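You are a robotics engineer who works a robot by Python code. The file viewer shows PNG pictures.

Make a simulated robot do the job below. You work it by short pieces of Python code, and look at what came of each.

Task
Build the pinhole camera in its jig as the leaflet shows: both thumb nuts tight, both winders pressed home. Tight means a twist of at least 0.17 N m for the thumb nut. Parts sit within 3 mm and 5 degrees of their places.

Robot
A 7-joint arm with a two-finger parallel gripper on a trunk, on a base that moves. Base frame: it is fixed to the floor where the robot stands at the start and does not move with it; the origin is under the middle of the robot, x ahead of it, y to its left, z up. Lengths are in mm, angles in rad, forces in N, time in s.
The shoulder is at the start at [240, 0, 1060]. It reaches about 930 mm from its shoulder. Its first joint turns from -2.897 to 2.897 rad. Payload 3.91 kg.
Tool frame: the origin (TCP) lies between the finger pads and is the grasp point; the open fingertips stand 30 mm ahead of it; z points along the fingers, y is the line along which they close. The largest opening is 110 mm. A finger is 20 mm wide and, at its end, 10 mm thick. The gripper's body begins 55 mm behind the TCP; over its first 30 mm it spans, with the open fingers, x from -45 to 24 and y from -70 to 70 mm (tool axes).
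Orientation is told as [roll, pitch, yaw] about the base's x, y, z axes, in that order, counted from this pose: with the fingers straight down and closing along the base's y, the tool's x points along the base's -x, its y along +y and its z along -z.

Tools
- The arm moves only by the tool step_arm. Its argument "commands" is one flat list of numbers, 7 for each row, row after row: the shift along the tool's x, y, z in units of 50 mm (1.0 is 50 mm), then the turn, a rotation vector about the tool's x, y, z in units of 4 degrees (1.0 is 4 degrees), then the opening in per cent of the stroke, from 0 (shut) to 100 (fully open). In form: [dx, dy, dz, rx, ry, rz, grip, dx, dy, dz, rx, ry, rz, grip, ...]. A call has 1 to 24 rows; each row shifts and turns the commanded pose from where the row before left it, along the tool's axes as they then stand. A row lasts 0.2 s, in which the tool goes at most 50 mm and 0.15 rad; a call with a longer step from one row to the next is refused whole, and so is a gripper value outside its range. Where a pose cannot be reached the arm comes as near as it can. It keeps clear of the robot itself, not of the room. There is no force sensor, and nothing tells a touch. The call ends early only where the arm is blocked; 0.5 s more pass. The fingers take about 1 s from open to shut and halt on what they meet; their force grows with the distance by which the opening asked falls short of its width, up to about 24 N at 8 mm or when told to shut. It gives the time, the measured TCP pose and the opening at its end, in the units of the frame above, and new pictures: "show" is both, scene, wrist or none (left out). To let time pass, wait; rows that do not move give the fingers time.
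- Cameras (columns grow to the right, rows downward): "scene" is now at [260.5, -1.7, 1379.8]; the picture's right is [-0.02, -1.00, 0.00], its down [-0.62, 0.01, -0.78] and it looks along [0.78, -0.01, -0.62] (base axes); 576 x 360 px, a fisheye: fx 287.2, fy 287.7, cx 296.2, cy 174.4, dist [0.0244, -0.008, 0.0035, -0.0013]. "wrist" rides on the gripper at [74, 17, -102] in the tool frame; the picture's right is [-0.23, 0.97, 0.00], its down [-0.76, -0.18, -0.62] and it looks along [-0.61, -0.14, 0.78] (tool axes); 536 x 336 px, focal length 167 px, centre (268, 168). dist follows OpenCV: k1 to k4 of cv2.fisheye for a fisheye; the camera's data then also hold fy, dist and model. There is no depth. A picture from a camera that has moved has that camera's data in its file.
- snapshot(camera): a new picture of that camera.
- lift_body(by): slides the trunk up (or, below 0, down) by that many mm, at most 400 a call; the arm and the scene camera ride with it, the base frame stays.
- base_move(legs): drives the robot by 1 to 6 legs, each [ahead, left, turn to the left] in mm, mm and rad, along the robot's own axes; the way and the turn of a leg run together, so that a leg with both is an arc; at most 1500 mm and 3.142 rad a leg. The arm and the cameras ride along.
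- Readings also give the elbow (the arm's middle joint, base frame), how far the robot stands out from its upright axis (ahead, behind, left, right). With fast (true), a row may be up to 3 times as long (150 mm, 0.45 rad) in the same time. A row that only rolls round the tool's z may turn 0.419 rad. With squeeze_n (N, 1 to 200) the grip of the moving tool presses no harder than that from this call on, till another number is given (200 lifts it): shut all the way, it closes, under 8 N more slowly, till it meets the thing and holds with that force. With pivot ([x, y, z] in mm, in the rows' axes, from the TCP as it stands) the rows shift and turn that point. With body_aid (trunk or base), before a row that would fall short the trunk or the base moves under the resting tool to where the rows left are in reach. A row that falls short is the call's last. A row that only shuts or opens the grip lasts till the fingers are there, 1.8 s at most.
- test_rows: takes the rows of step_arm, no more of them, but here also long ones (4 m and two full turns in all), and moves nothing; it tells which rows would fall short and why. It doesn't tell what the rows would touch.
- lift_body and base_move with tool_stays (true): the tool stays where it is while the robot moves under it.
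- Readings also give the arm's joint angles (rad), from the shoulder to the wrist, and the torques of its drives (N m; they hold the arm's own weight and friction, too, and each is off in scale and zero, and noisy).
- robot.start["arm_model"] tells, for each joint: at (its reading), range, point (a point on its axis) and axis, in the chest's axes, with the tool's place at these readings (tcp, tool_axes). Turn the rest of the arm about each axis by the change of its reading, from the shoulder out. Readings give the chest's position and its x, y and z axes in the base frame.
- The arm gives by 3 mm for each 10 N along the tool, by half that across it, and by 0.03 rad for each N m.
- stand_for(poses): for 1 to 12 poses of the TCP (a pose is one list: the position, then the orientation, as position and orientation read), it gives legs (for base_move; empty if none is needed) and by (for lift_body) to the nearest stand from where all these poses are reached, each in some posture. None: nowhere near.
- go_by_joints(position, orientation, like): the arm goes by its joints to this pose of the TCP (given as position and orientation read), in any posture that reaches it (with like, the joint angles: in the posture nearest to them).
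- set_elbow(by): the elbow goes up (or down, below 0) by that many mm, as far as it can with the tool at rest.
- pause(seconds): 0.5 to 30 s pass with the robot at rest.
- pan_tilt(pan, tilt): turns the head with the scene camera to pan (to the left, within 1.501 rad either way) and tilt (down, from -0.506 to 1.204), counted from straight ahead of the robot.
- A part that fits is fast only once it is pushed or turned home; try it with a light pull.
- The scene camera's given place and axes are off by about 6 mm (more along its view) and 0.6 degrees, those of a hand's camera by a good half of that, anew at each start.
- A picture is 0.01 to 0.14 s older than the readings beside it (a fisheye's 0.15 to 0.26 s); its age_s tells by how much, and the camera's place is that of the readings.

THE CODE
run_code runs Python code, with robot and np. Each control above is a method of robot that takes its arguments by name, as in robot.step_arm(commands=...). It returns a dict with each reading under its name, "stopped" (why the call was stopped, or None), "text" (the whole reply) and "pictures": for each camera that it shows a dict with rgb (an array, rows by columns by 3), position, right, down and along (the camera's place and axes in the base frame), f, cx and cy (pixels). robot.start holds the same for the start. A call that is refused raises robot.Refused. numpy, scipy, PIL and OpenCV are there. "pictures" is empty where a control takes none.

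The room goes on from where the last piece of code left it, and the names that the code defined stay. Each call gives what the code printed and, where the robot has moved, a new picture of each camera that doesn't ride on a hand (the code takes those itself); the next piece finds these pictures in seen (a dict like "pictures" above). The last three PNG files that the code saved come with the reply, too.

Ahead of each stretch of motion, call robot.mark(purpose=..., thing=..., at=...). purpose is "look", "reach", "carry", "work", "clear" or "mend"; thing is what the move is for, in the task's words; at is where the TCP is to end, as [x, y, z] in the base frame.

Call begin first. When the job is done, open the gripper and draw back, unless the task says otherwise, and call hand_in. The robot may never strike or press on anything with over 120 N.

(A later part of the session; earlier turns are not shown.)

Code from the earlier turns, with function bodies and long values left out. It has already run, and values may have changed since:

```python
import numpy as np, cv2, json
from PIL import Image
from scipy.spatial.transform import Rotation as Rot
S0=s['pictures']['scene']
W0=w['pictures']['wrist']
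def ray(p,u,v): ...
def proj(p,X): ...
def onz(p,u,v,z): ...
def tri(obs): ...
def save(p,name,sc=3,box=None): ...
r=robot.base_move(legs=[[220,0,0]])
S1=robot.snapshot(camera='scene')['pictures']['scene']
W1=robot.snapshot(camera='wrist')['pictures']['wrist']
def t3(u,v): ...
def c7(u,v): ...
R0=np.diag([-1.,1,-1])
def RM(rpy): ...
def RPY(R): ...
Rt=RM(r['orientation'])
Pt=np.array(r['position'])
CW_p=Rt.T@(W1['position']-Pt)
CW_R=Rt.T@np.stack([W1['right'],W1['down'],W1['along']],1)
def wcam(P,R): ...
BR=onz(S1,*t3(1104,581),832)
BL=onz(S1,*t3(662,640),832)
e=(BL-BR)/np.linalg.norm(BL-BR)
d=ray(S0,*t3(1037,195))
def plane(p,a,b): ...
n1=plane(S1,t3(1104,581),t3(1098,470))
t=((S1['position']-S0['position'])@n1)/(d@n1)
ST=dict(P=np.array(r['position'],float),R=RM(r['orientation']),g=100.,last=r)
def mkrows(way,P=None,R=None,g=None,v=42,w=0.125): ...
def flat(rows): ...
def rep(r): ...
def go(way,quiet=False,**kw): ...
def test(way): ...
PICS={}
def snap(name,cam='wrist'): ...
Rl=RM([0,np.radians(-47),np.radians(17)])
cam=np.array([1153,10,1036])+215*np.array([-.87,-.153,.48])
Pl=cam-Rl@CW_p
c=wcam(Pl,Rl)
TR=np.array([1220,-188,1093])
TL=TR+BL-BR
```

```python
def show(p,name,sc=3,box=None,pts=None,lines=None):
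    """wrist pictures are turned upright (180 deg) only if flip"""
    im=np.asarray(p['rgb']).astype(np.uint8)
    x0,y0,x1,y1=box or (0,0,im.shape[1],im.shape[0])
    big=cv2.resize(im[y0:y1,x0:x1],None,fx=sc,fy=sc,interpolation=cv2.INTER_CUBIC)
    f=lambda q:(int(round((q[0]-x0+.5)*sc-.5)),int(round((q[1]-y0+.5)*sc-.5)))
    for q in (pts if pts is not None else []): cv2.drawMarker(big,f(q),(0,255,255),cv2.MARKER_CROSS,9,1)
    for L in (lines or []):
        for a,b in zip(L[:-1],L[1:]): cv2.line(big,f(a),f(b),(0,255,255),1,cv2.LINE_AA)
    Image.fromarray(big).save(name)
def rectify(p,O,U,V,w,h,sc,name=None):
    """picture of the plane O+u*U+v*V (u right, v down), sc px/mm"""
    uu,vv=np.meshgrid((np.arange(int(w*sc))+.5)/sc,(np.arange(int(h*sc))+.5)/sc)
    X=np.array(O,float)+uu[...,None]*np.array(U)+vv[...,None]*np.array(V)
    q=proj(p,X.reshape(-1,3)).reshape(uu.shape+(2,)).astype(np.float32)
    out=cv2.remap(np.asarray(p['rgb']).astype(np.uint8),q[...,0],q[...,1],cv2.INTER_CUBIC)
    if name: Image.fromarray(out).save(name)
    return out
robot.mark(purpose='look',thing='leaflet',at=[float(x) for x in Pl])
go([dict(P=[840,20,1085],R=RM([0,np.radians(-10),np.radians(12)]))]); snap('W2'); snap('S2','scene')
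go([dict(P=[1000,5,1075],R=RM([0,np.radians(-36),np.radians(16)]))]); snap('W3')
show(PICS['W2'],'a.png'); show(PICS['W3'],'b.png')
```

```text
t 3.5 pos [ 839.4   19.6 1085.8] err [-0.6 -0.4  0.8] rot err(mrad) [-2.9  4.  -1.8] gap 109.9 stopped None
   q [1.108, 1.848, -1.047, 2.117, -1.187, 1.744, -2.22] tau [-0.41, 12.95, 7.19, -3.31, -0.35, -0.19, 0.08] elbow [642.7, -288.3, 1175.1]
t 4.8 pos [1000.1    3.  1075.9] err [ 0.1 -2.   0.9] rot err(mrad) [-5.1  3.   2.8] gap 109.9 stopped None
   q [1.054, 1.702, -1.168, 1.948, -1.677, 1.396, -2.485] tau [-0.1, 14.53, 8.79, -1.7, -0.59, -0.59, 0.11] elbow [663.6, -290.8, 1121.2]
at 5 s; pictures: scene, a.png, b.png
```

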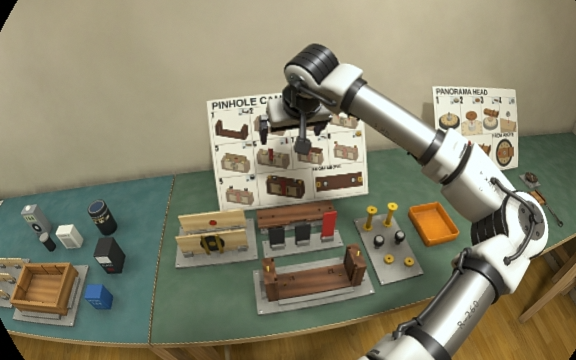

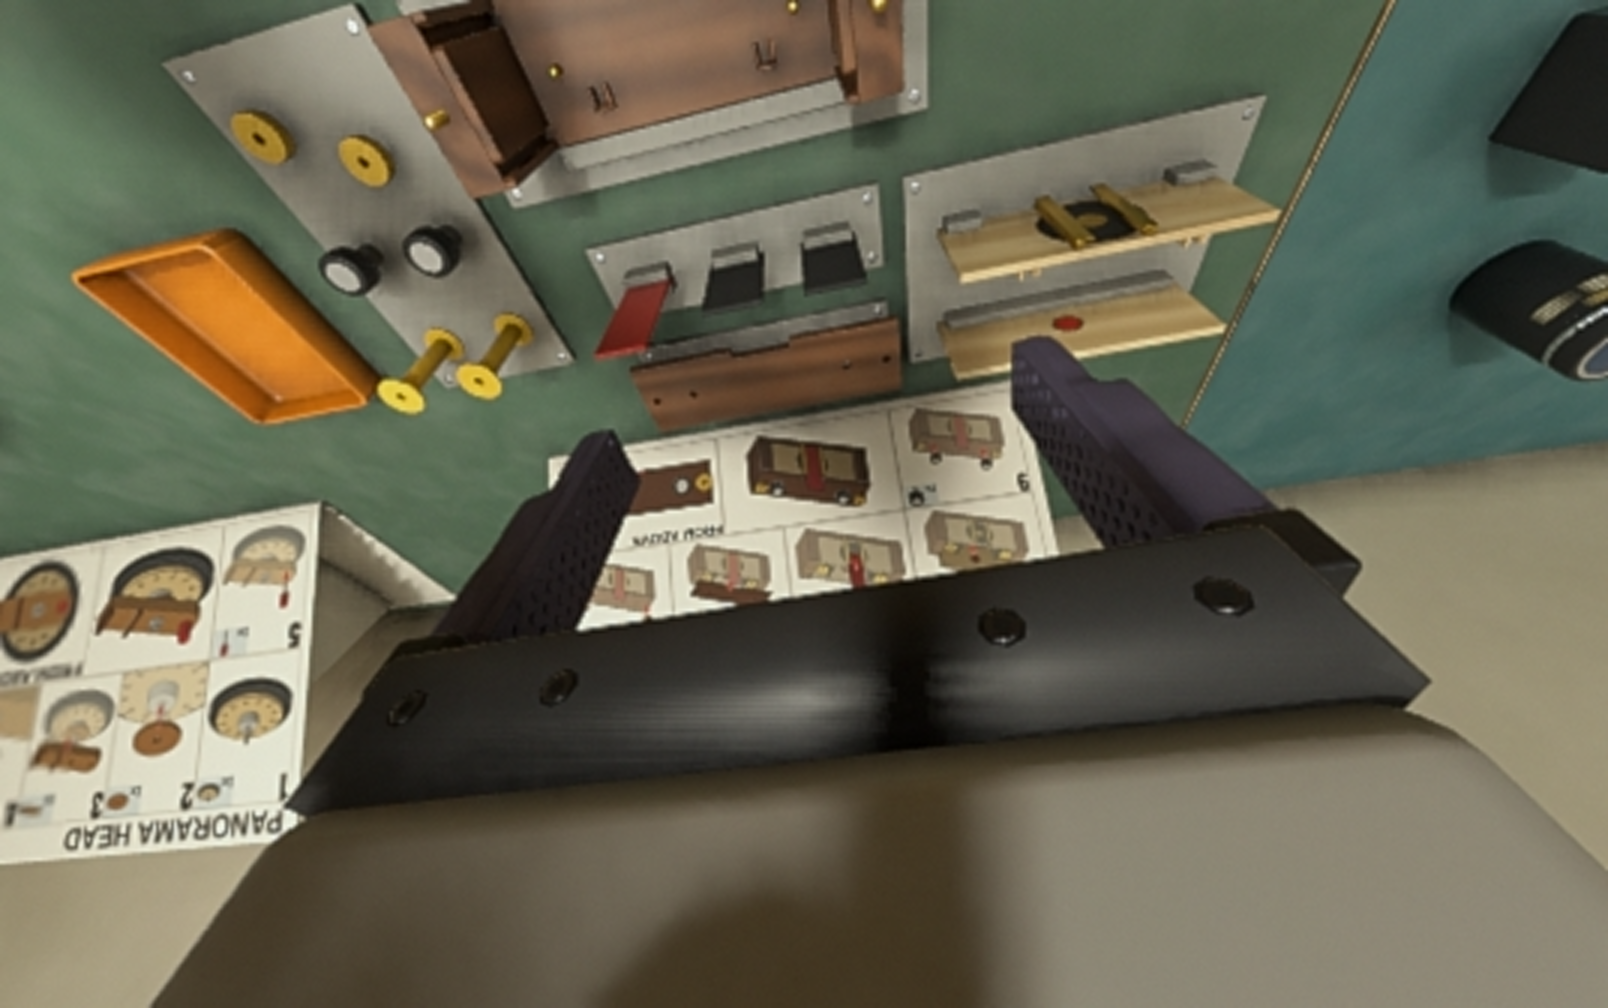

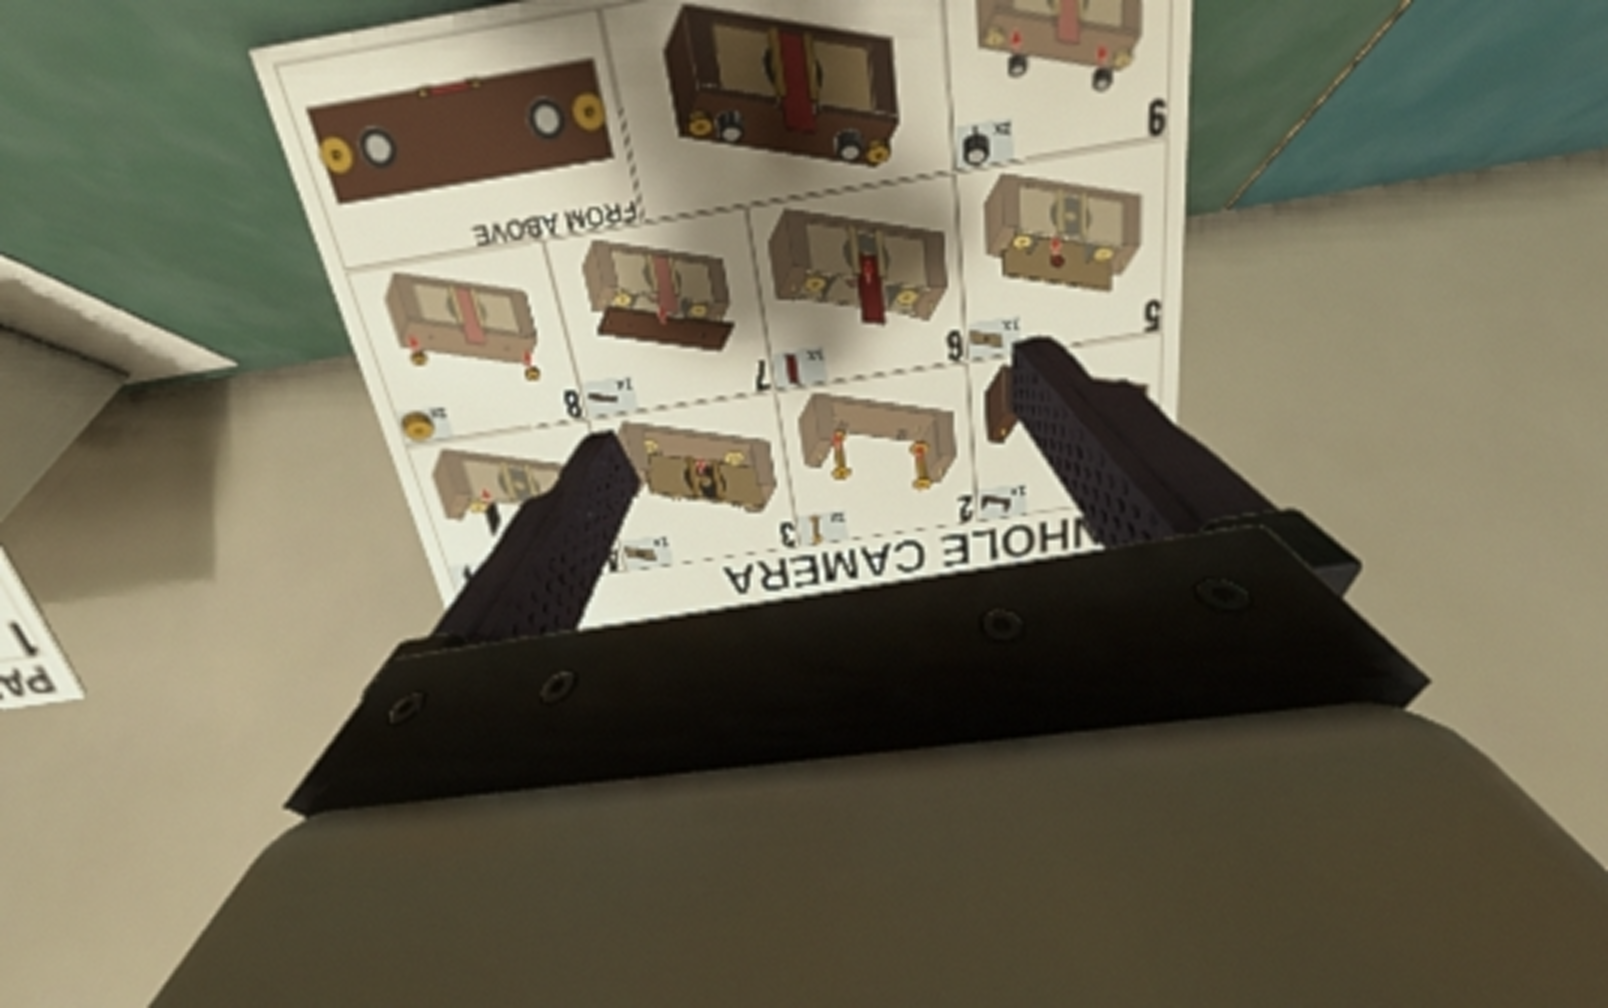

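```python
snap('S3','scene')
im=np.asarray(PICS['W3']['rgb']).astype(np.uint8)
src=np.float32([t3(1178,500),t3(455,620),t3(251,48),t3(1195,-85)])
def up(p,box,sc,name):
    im=np.asarray(p['rgb']).astype(np.uint8); x0,y0,x1,y1=box
    Image.fromarray(cv2.resize(im[y0:y1,x0:x1],None,fx=sc,fy=sc,interpolation=cv2.INTER_CUBIC)[::-1,::-1]).save(name)
up(PICS['W3'],(120,70,400,210),6,'a.png')
up(PICS['W3'],(80,0,400,150),5,'b.png')
show(PICS['S3'],'c.png',6,(165,90,445,325))
```

```text
at 5 s; pictures: a.png, b.png, c.png
```

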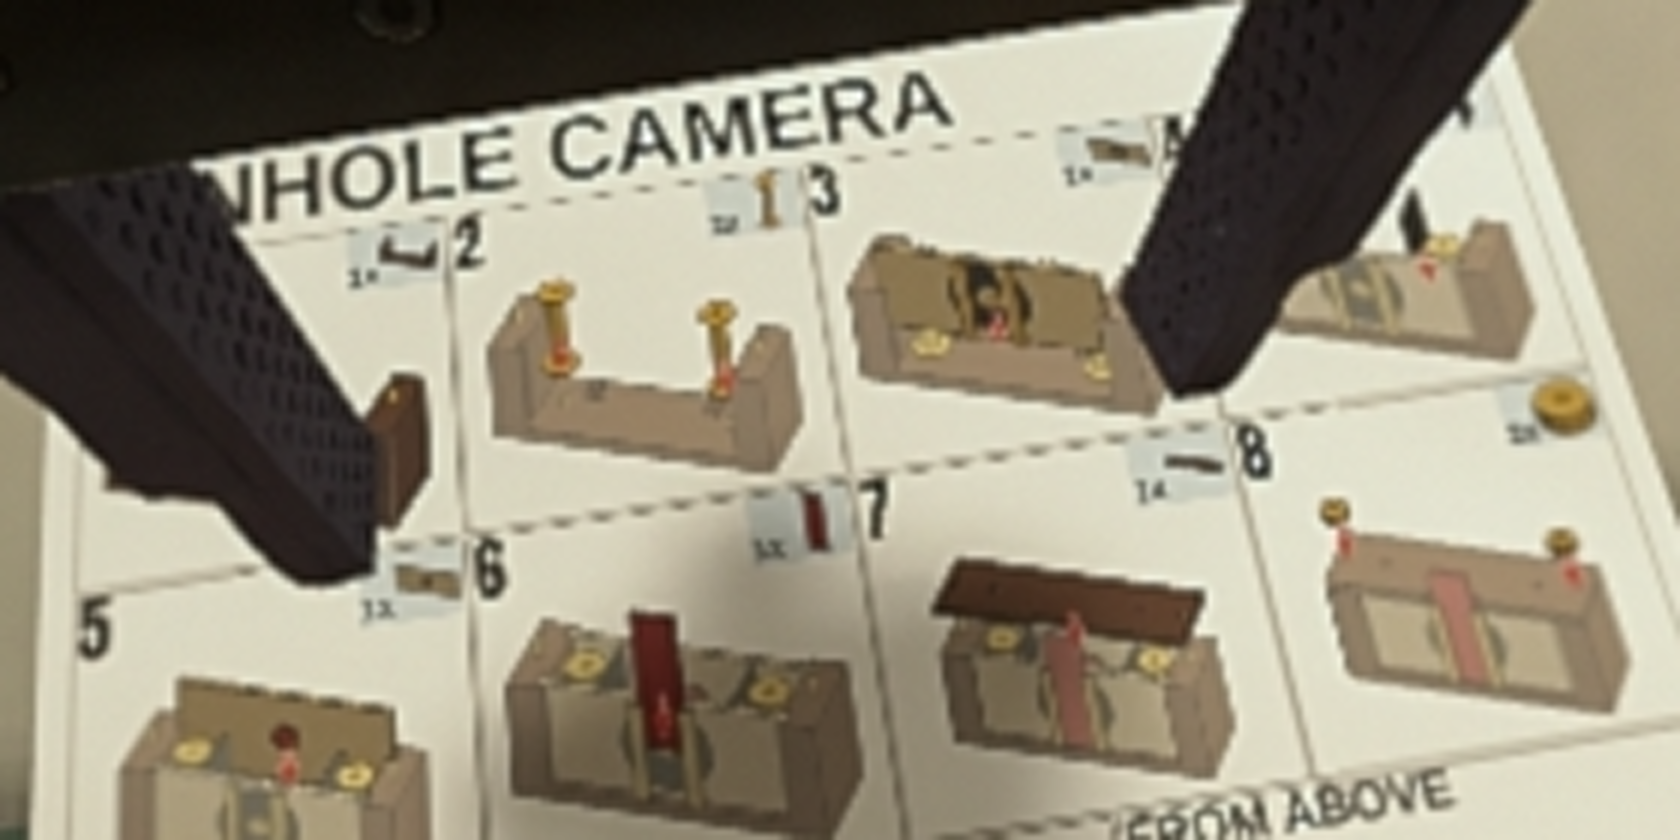

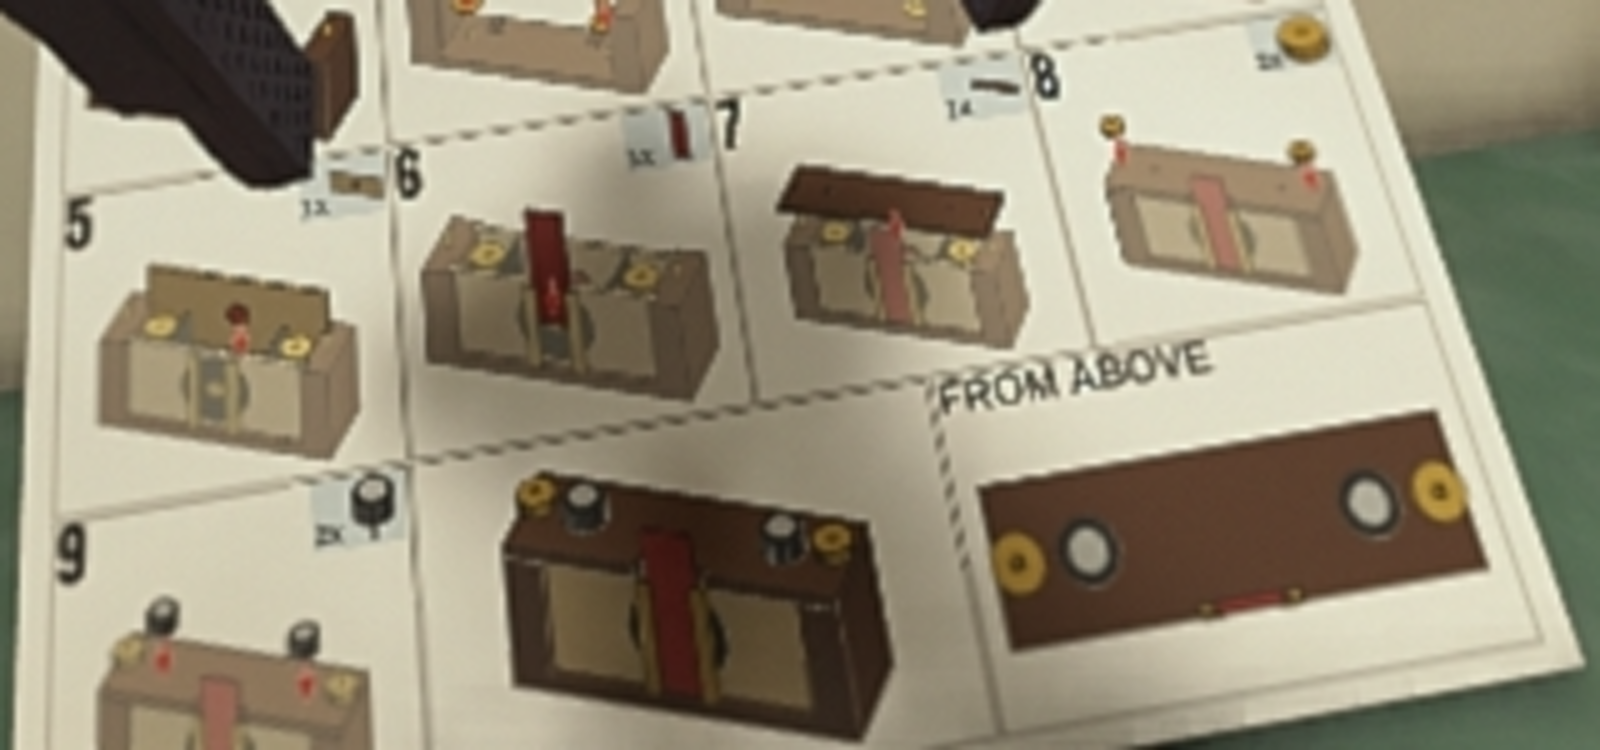

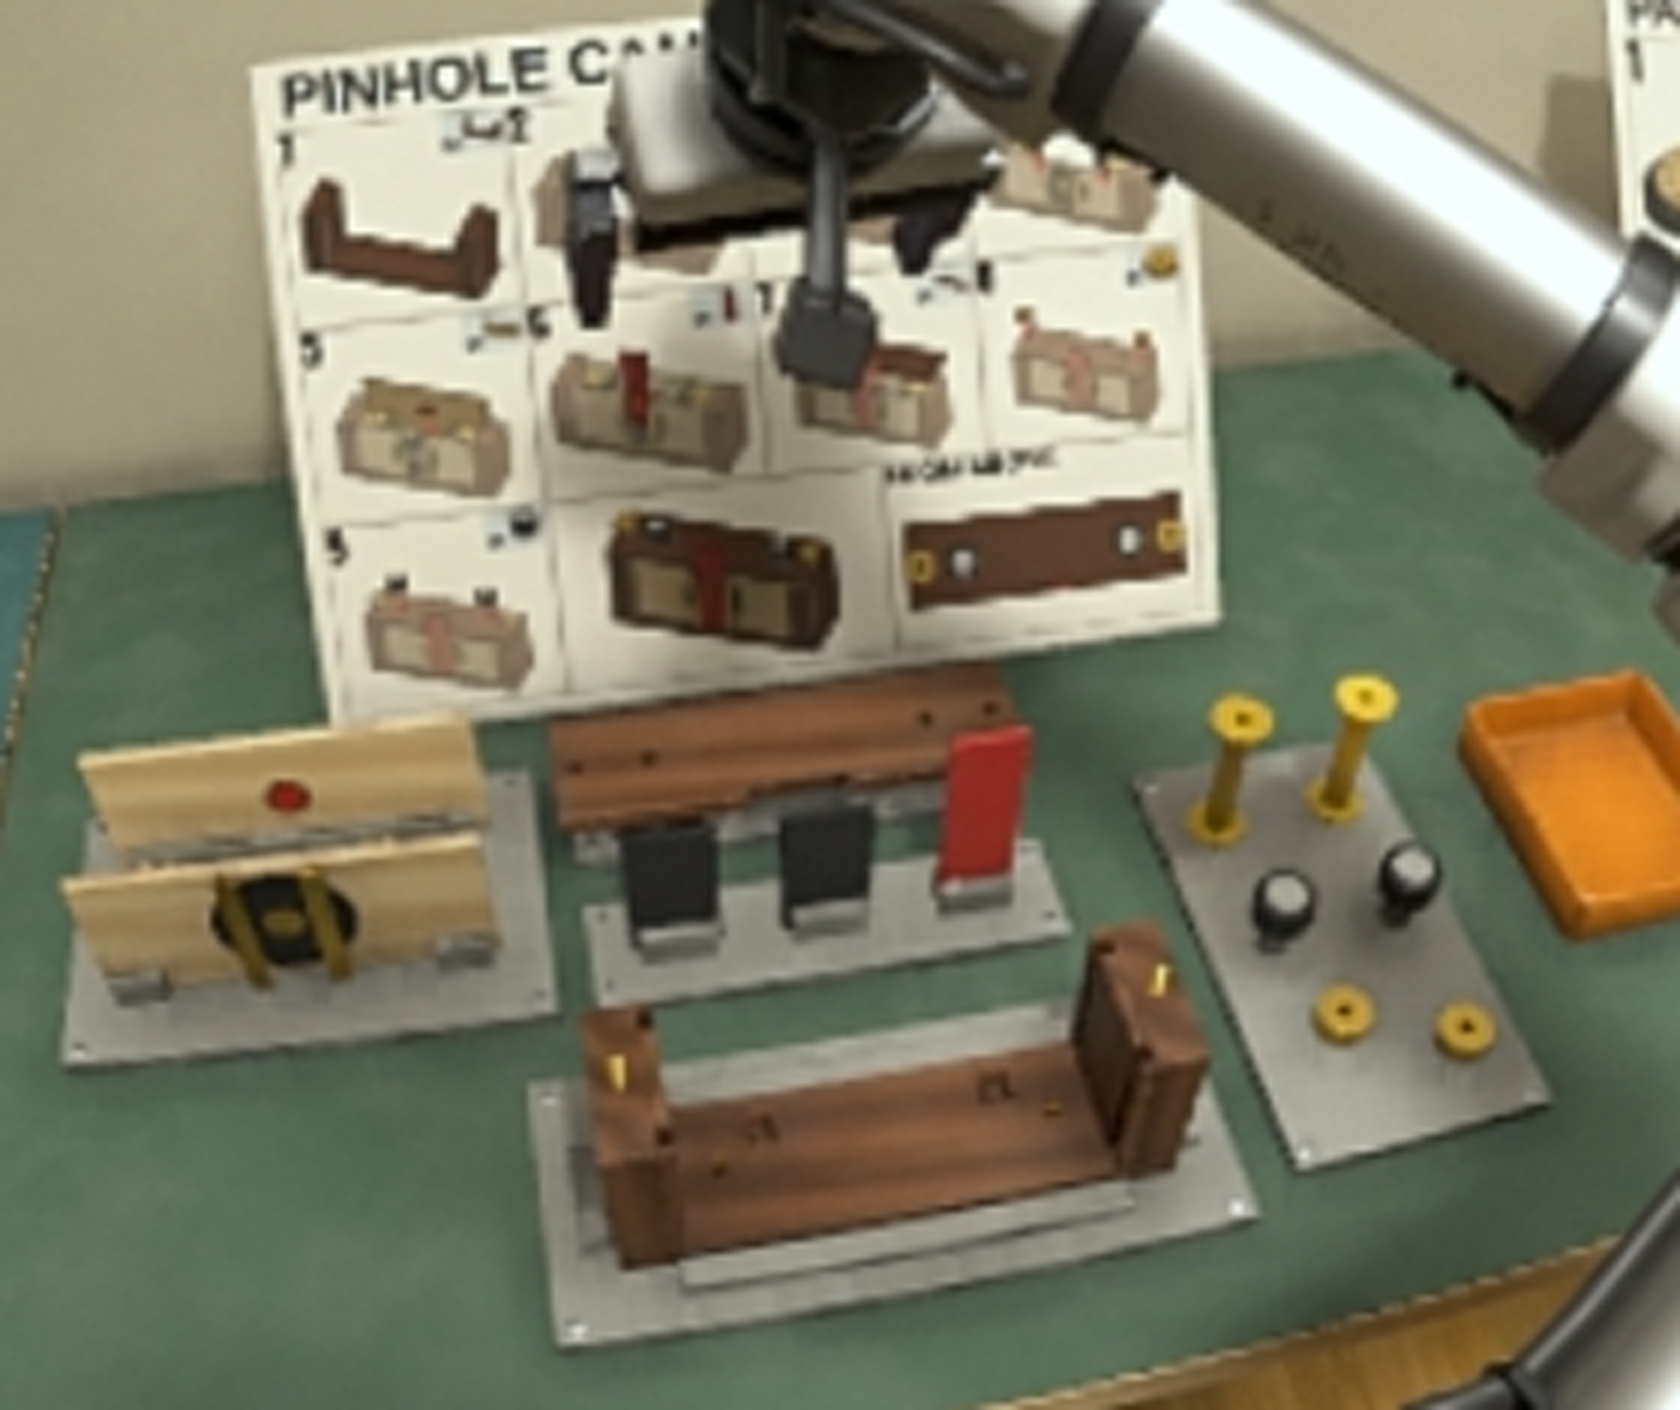

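```python
AM=robot.start['arm_model']
def fk(q,chest_p=None,chest_A=None):
    T=np.eye(4)
    for i in range(7):
        a=np.array(AM['axis'][i]);a=a/np.linalg.norm(a);p=np.array(AM['point'][i]);Ri=Rot.from_rotvec(a*(q[i]-AM['at'][i])).as_matrix()
        Ti=np.eye(4);Ti[:3,:3]=Ri;Ti[:3,3]=p-Ri@p;T=T@Ti
    P=T[:3,:3]@np.array(AM['tcp'])+T[:3,3];R=T[:3,:3]@Rot.from_matrix(np.array(AM['tool_axes']).T).as_matrix()
    if chest_p is None: chest_p=ST['last']['chest position'];chest_A=ST['last']['chest axes']
    C=np.array(chest_A).T
    return C@P+np.array(chest_p),C@R
W0.update(tcp=np.array(robot.start['position']),ori=np.array(robot.start['orientation']))
W1.update(tcp=np.array([680.0,147.0,1108.3]),ori=np.array([0.003,0,0.003]))
def camR(p): return Rot.from_matrix(np.stack([p['right'],p['down'],p['along']],1)).as_matrix()
for n in ('W0','W1','W2','W3'):
    p=PICS[n];R=RM(p['ori']); print(n,'cam in tool',np.round(R.T@(p['position']-p['tcp']),2),1000*Rot.from_matrix(R.T@camR(p)@CW_R.T).as_rotvec(), p['age_s'])
    if 'q' in p:
        P,Rf=fk(p['q']); print('   fk',P-p['tcp'],1000*Rot.from_matrix(Rf@R.T).as_rotvec(),' cam in cmd',p['cmdR'].T@(p['position']-p['cmdP']),1000*Rot.from_matrix(p['cmdR'].T@camR(p)@CW_R.T).as_rotvec())
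for n in ('S0','S1','S2','S3'): print(n,PICS[n]['position'],PICS[n]['along']*1000,PICS[n]['right']*1000)
print(ST['last']['text'])
show(PICS['W2'],'a.png',8,(40,0,240,145)); show(PICS['W2'],'b.png',7,(190,0,435,150))
```

```text
W0 cam in tool [  73.7   17.9 -102.9] [-0.1  1.3  1.7] 0.04
W1 cam in tool [  75.8   17.  -101.5] [ 0. -0.  0.] 0.03
W2 cam in tool [  73.3   17.3 -103.9] [ 1.1 -1.4 -1.5] 0.051
   fk [-0.9 -0.3  1.8] [-0.4 -0.7  1.7]  cam in cmd [  73.3   17.4 -105.1] [ 3.3  3.2 -0.1]
W3 cam in tool [  75.2   17.6 -102.4] [ 0.1 -0.5  0.1] 0.034
   fk [-1.3  1.   1. ] [ 0.8 -0.8  2.7]  cam in cmd [  74.7   15.4 -103.7] [ 1.7  3.8 -4.6]
S0 [ 260.5   -1.7 1379.8] [ 782.1  -14.7 -623. ] [ -18.7 -999.8    0. ]
S1 [ 480.7    0.2 1379.7] [ 781.9  -10.5 -623.4] [ -13.4 -999.9    0. ]
S2 [ 480.7    0.2 1379.2] [ 782.2  -10.5 -622.9] [ -13.4 -999.9    0. ]
S3 [ 480.7    0.2 1379.2] [ 782.2  -10.5 -623. ] [ -13.4 -999.9    0. ]
clock: 4.8
position: [1000.1, 3.0, 1075.9]
orientation: [-0.005, -0.624, 0.285]
finger_gap: 109.9
joint angles: [1.054, 1.702, -1.168, 1.948, -1.677, 1.396, -2.485]
joint torques: [-0.1, 14.53, 8.79, -1.7, -0.59, -0.59, 0.11]
elbow: [663.6, -290.8, 1121.2]
joints allow a turn about the tool's z of: [5.585, -0.524]
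trunk travel left (down, up): [-575.0, 107.0]
robot x, y, heading: [223.3, 2.0, 0.008]
stands out: [822.0, 340.0, 340.0, 363.0]
chest position: [359.4, 1.2, 1060.3]
chest axes: [[1.0, 0.0053, 0.0001], [-0.0053, 1.0, 0.0], [-0.0001, 0.0, 1.0]]
head pan, tilt: [-0.019, 0.672]
at 5 s; pictures: a.png, b.png
```

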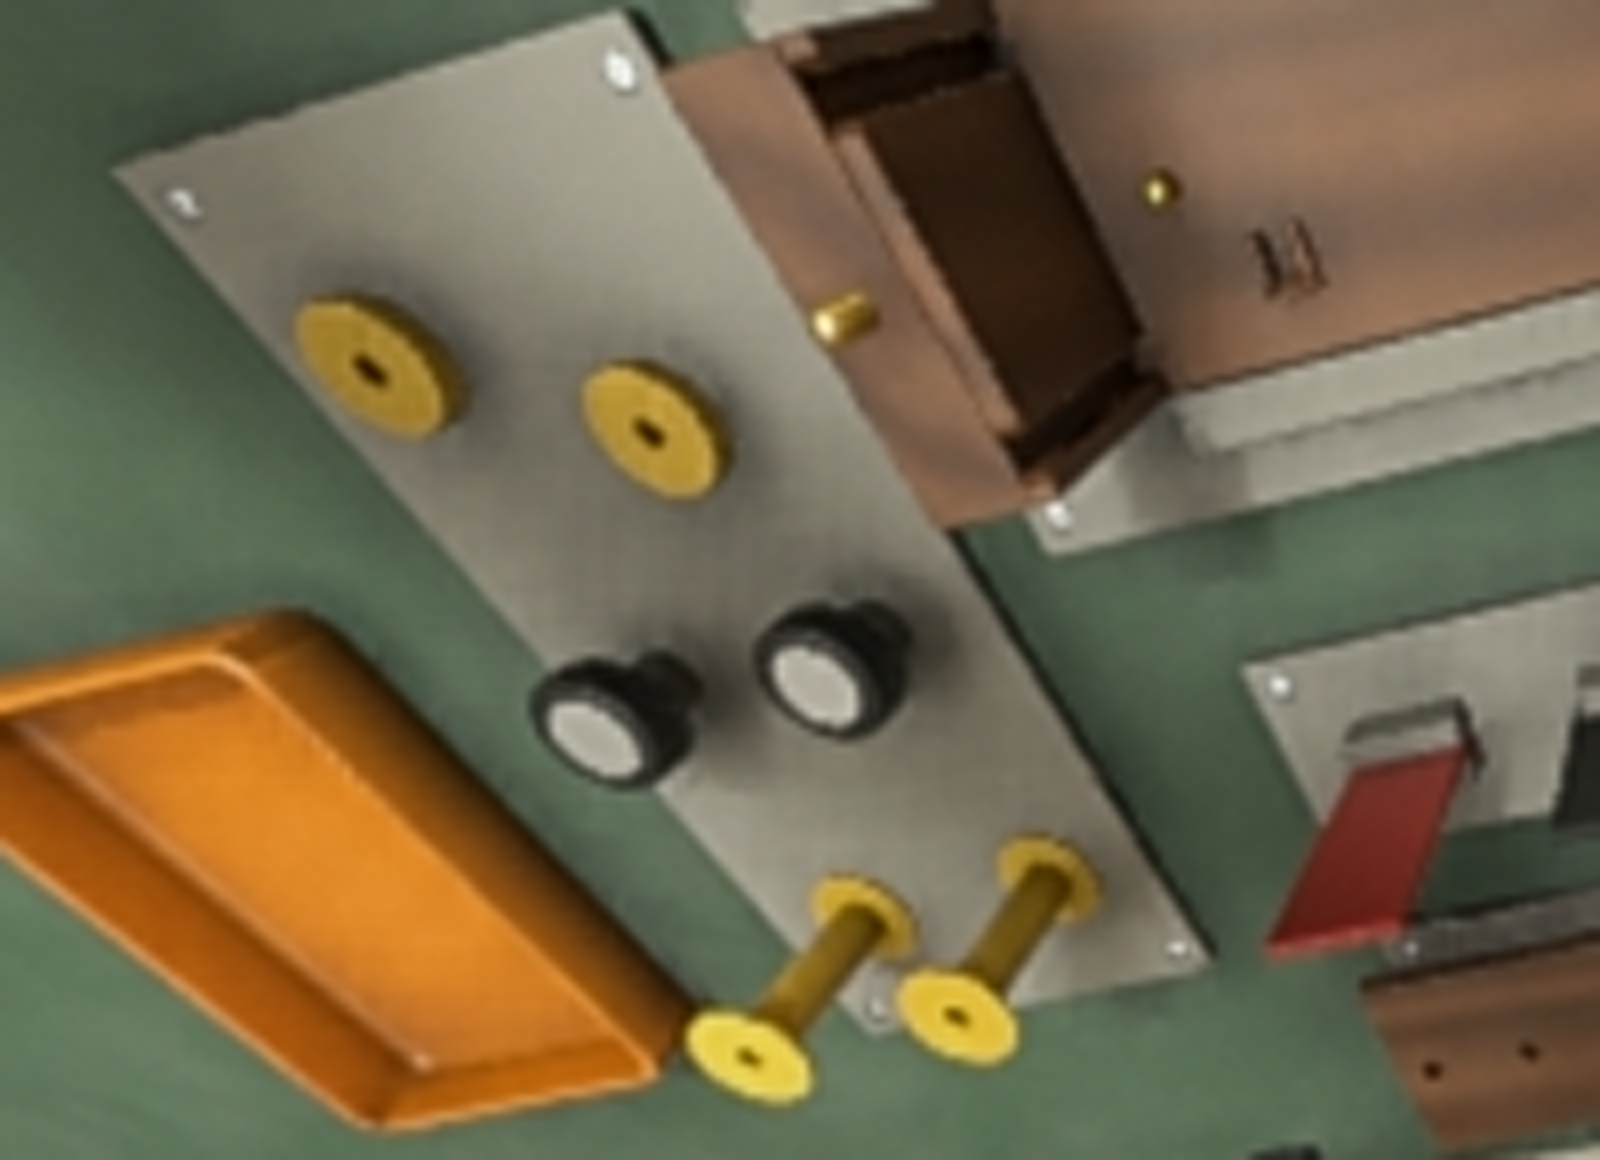

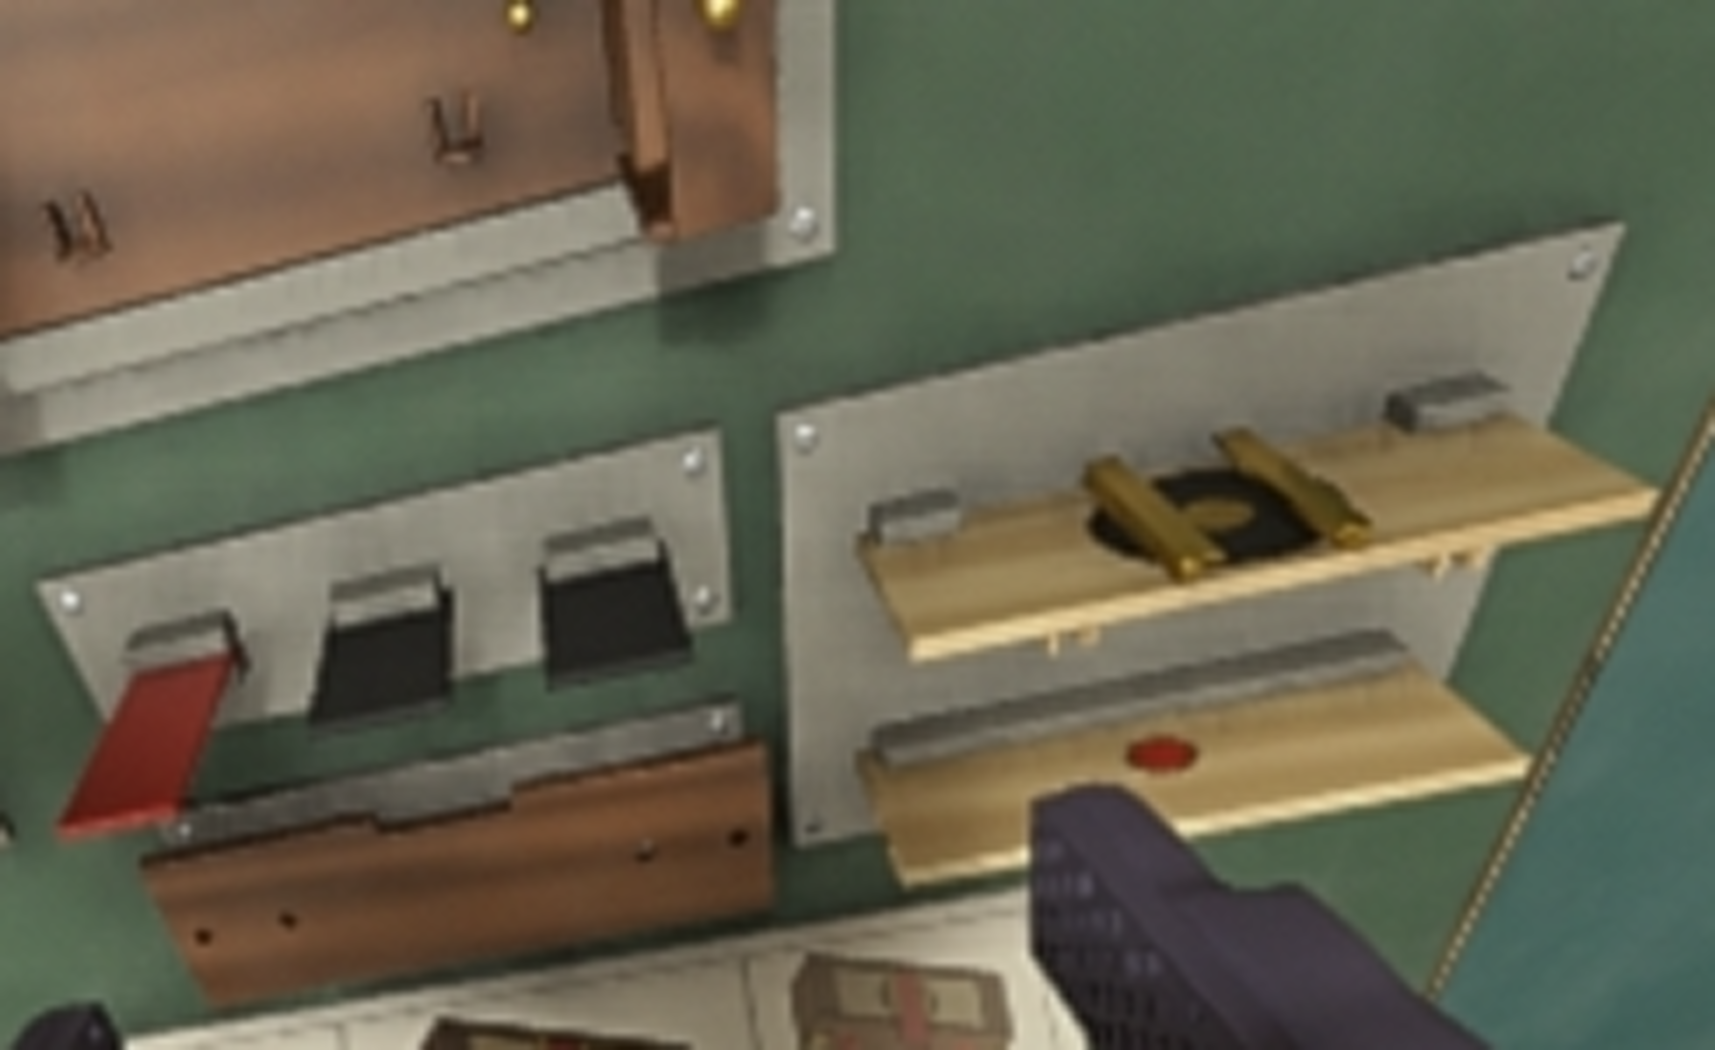

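```python
from scipy.optimize import least_squares
OBS=[]
def add(pic,box,sc,**pts):
    for k,(u,v) in pts.items():
        OBS[:]=[o for o in OBS if not(o[0]==pic and o[1]==k)]
        OBS.append((pic,k,box[0]+(u+.5)/sc-.5,box[1]+(v+.5)/sc-.5))
add('W2',(40,0),8,trFL=(620,72),trFR=(183,203),trBL=(1180,948),trBR=(877,1008),nutL=(649,432),nutR=(371,371),wiL=(815,681),wiR=(595,738),spL=(957,1017),spR=(749,1057),jBR=(1058,515),mFR=(1281,685),lidSR=(1433,1070),lidWR=(1529,1052))
add('W2',(190,0),7,jBL=(803,222),mFL=(693,460),mBL=(705,598),pFR=(805,436),pFL=(1582,262),pBR=(813,825),lidWL=(644,851),lidSL=(738,837),red=(1161,753))
add('S3',(165,90),6,jFL=(577,1331),jFR=(1237,1207),jBL=(549,1101),jBR=(1055,1012),trFL=(1304,1150),trFR=(1527,1094),trBL=(1152,790),nutL=(1344,1011),nutR=(1467,1027),wiL=(1288,890),wiR=(1414,861),spL=(1243,719),spR=(1367,697),lidSL=(574,767),lidWL=(649,758),lidWR=(925,718),lidSR=(991,708),pFL=(79,1048),pFR=(538,996),pBR=(512,782),mFL=(610,990),mBL=(601,921),mFR=(1049,915),red=(288,796))
add('W1',(0,0),3,jFL=(719,316),jBL=(772,421),jFR=(479,425),trFL=(461,453),trFR=(384,485),nutR=(418,505),pFR=(793,461),red=(927,526),mFL=(764,470))
add('S0',(190,110),7,jFL=(521,840),jBL=(503,655),jFR=(1145,740),nutL=(1253,583),nutR=(1372,602),spL=(1152,322),lidSL=(525,386),lidWL=(594,379),lidWR=(853,346),red=(251,405),pFR=(490,580))
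add('W0',(170,110),6,jFL=(572,404))
CAL=dict(wrist=np.zeros(6),scene=np.zeros(6),f=np.zeros(2))
def cor(p,cal=None):
    cal=cal or CAL; c=cal[p['cam']]; A=camR(p)
    A2=A@Rot.from_rotvec(c[3:]/1000).as_matrix(); q=dict(p)
    k=1+cal['f'][0 if p['cam']=='wrist' else 1]/1000
    q.update(position=np.array(p['position'])+A@c[:3],right=A2[:,0],down=A2[:,1],along=A2[:,2],f=p['f']*k,fy=p.get('fy',p['f'])*k,cx=p['cx']-PP[p['cam']],cy=p['cy']-PP[p['cam']]); return q
PP=dict(wrist=0.5,scene=0.0)
LM={}
def ba(verbose=True,sf=1.0):
    names=sorted({o[1] for o in OBS if sum(q[1]==o[1] for q in OBS)>1}); pics=sorted({o[0] for o in OBS})
    X0=[LM[n] if n in LM else tri([(cor(PICS[o[0]]),o[2],o[3]) for o in OBS if o[1]==n])[0] for n in names]
    by={pn:[o for o in OBS if o[0]==pn and o[1] in names] for pn in pics}
    def res(x,info=False):
        cal=dict(wrist=x[:6],scene=x[6:12],f=x[12:14]);X=x[14:].reshape(-1,3);out=[x[:3]/2.5,x[3:6]/5,x[6:9]/5,x[9:12]/9,x[12:14]/sf];inf={}
        for pn in pics:
            if not by[pn]: continue
            e=np.atleast_2d(proj(cor(PICS[pn],cal),X[[names.index(o[1]) for o in by[pn]]]))-np.array([o[2:] for o in by[pn]])
            out.append(e.ravel()/0.3);inf[pn]=e
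        return inf if info else np.concatenate(out)
    s=least_squares(res,np.concatenate([CAL['wrist'],CAL['scene'],CAL['f'],np.ravel(X0)]),loss='soft_l1',f_scale=2)
    x=s.x;CAL.update(wrist=x[:6],scene=x[6:12],f=x[12:14]);sd=np.sqrt(np.diag(np.linalg.inv(s.jac.T@s.jac)))
    for i,n in enumerate(names): LM[n]=x[14+3*i:17+3*i]
    print('wrist',x[:6],sd[:6],'scene',x[6:12],sd[6:12],'f',x[12:14])
    for pn,e in res(x,True).items(): print(pn,len(e),'rms %.2f'%np.sqrt((e**2).mean()),[(o[1],np.round(q,1).tolist()) for o,q in zip(by[pn],e) if np.abs(q).max()>.7],end='; ')
    print()
    if verbose:
        for i,n in enumerate(names): print(n,LM[n],sd[14+3*i:17+3*i])
ba()
```

```text
wrist [  1.3   3.    3.2 -12.6  -5.7   1.7] [2.2 2.6 2.3 3.5 3.7 3.3] scene [-1.6 -0.6 -7.8 -7.8 -2.8  4.3] [2.7 2.7 3.  3.6 3.4 3.9] f [ 0.3 -0.4]
S0 11 rms 0.20 []; S3 24 rms 2.52 [('jBR', [17.3, -1.0])]; W0 1 rms 0.56 [('jFL', [-0.2, -0.8])]; W1 9 rms 0.28 [('nutR', [-0.3, 0.9])]; W2 22 rms 0.20 [('jBR', [0.7, -0.6])]; 
jBL [812.2  88.6 834.4] [2.7 2.5 3.4]
jBR [ 853.6 -145.1  825.8] [3.8 4.4 7.4]
jFL [717.9  73.6 835.7] [3.  2.5 3.3]
jFR [ 758.4 -157.   835.2] [3.2 2.9 3.6]
lidSL [963.8  87.5 851.5] [3.3 2.5 4.5]
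lidSR [992.1 -89.5 854.6] [4.8 3.  5.8]
lidWL [966.8  56.9 853. ] [3.4 2.5 4.6]
lidWR [987.6 -60.4 853.7] [3.8 2.7 4.7]
mBL [897.6  74.1 831.4] [3.1 2.6 4.8]
mFL [860.8  67.7 834.6] [2.7 2.5 3.8]
mFR [ 886.8 -102.4  843.9] [3.2 2.9 4.5]
nutL [ 830.2 -210.9  849.1] [3.1 2.9 3.6]
nutR [ 818.9 -259.2  846.8] [3.2 3.1 3.6]
pBR [976.2 118.1 827.5] [4.4 2.8 6.3]
pFL [824.6 276.8 836.8] [2.4 2.8 4. ]
pFR [856.2  95.9 835.4] [2.7 2.5 3.6]
red [929.6 202.7 870.1] [2.5 2.4 3.7]
spL [ 936.3 -181.7  901.6] [3.1 2.8 3.7]
spR [ 944.6 -235.8  902.8] [3.4 3.3 4. ]
trBL [ 963.5 -159.2  830.7] [3.9 3.2 5.1]
trFL [ 778.3 -186.9  837.8] [3.1 3.  3.8]
trFR [ 794.2 -281.6  835.9] [3.3 3.4 4.1]
wiL [ 871.1 -191.   872.3] [3.2 3.2 4.1]
wiR [ 881.8 -246.1  871.7] [3.3 3.4 4.2]
at 5 s; pictures: none, as the robot has not moved
```

```python
OBS[:]=[o for o in OBS if not(o[0]=='S3' and o[1]=='jBR')]
ba(False); print(LM['spL'],LM['jFR']-LM['jFL'],LM['jBL']-LM['jFL'])
CW_p=np.array([74.4,17.4,-102.4])
YAW=np.radians(10)
def RD(yawdeg,pitch=0,roll=0): return Rot.from_euler('z',np.radians(yawdeg)).as_matrix()@RM([np.radians(roll),np.radians(pitch),0])
w1=dict(P=[925,-70,1040],R=RD(-30,-8),g=60); w2=dict(P=[936,-170,985],R=RD(-80),g=40)
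test([w1,w2])
robot.mark(purpose='reach',thing='spool',at=[936,-182,920])
go([w1]); snap('W4'); snap('S4','scene')
go([w2]); snap('W5'); snap('S5','scene')
show(PICS['W4'],'a.png'); show(PICS['W5'],'b.png')
```

```text
wrist [  1.    3.    3.3 -12.7  -5.2   1.6] [2.1 2.6 2.3 3.5 3.6 3.3] scene [-1.9 -0.  -7.5 -7.4 -2.2  4.2] [2.7 2.7 3.  3.6 3.4 3.9] f [ 0.3 -0.3]
S0 11 rms 0.19 []; S3 23 rms 0.25 []; W0 1 rms 0.56 [('jFL', [-0.2, -0.8])]; W1 9 rms 0.28 [('nutR', [-0.3, 0.9])]; W2 21 rms 0.14 []; 
[ 936.2 -181.8  901.5] [  40.6 -230.5   -0.4] [94.4 14.9 -1.4]
16 rows every row is in reach
t 6.9 pos [ 924.5  -72.1 1040.7] err [-0.5 -2.1  0.7] rot err(mrad) [ 1.5  4.5 -0.5] gap 66.2 stopped None
   q [1.124, 1.81, -1.255, 1.885, -1.375, 1.756, -1.805] tau [-0.62, 15.46, 8.14, -2.07, -0.28, -0.01, 0.03] elbow [640.9, -296.4, 1156.1]
t 9.1 pos [ 933.4 -170.3  983.9] err [-2.6 -0.3 -1.1] rot err(mrad) [ 3.1 -0.5 -2.7] gap 44.1 stopped None
   q [1.239, 1.751, -1.393, 1.733, -1.361, 1.712, -1.213] tau [-0.8, 16.95, 8.85, -1.29, -0.18, 0.0, 0.0] elbow [609.2, -318.9, 1128.8]
at 9 s; pictures: scene, a.png, b.png
```

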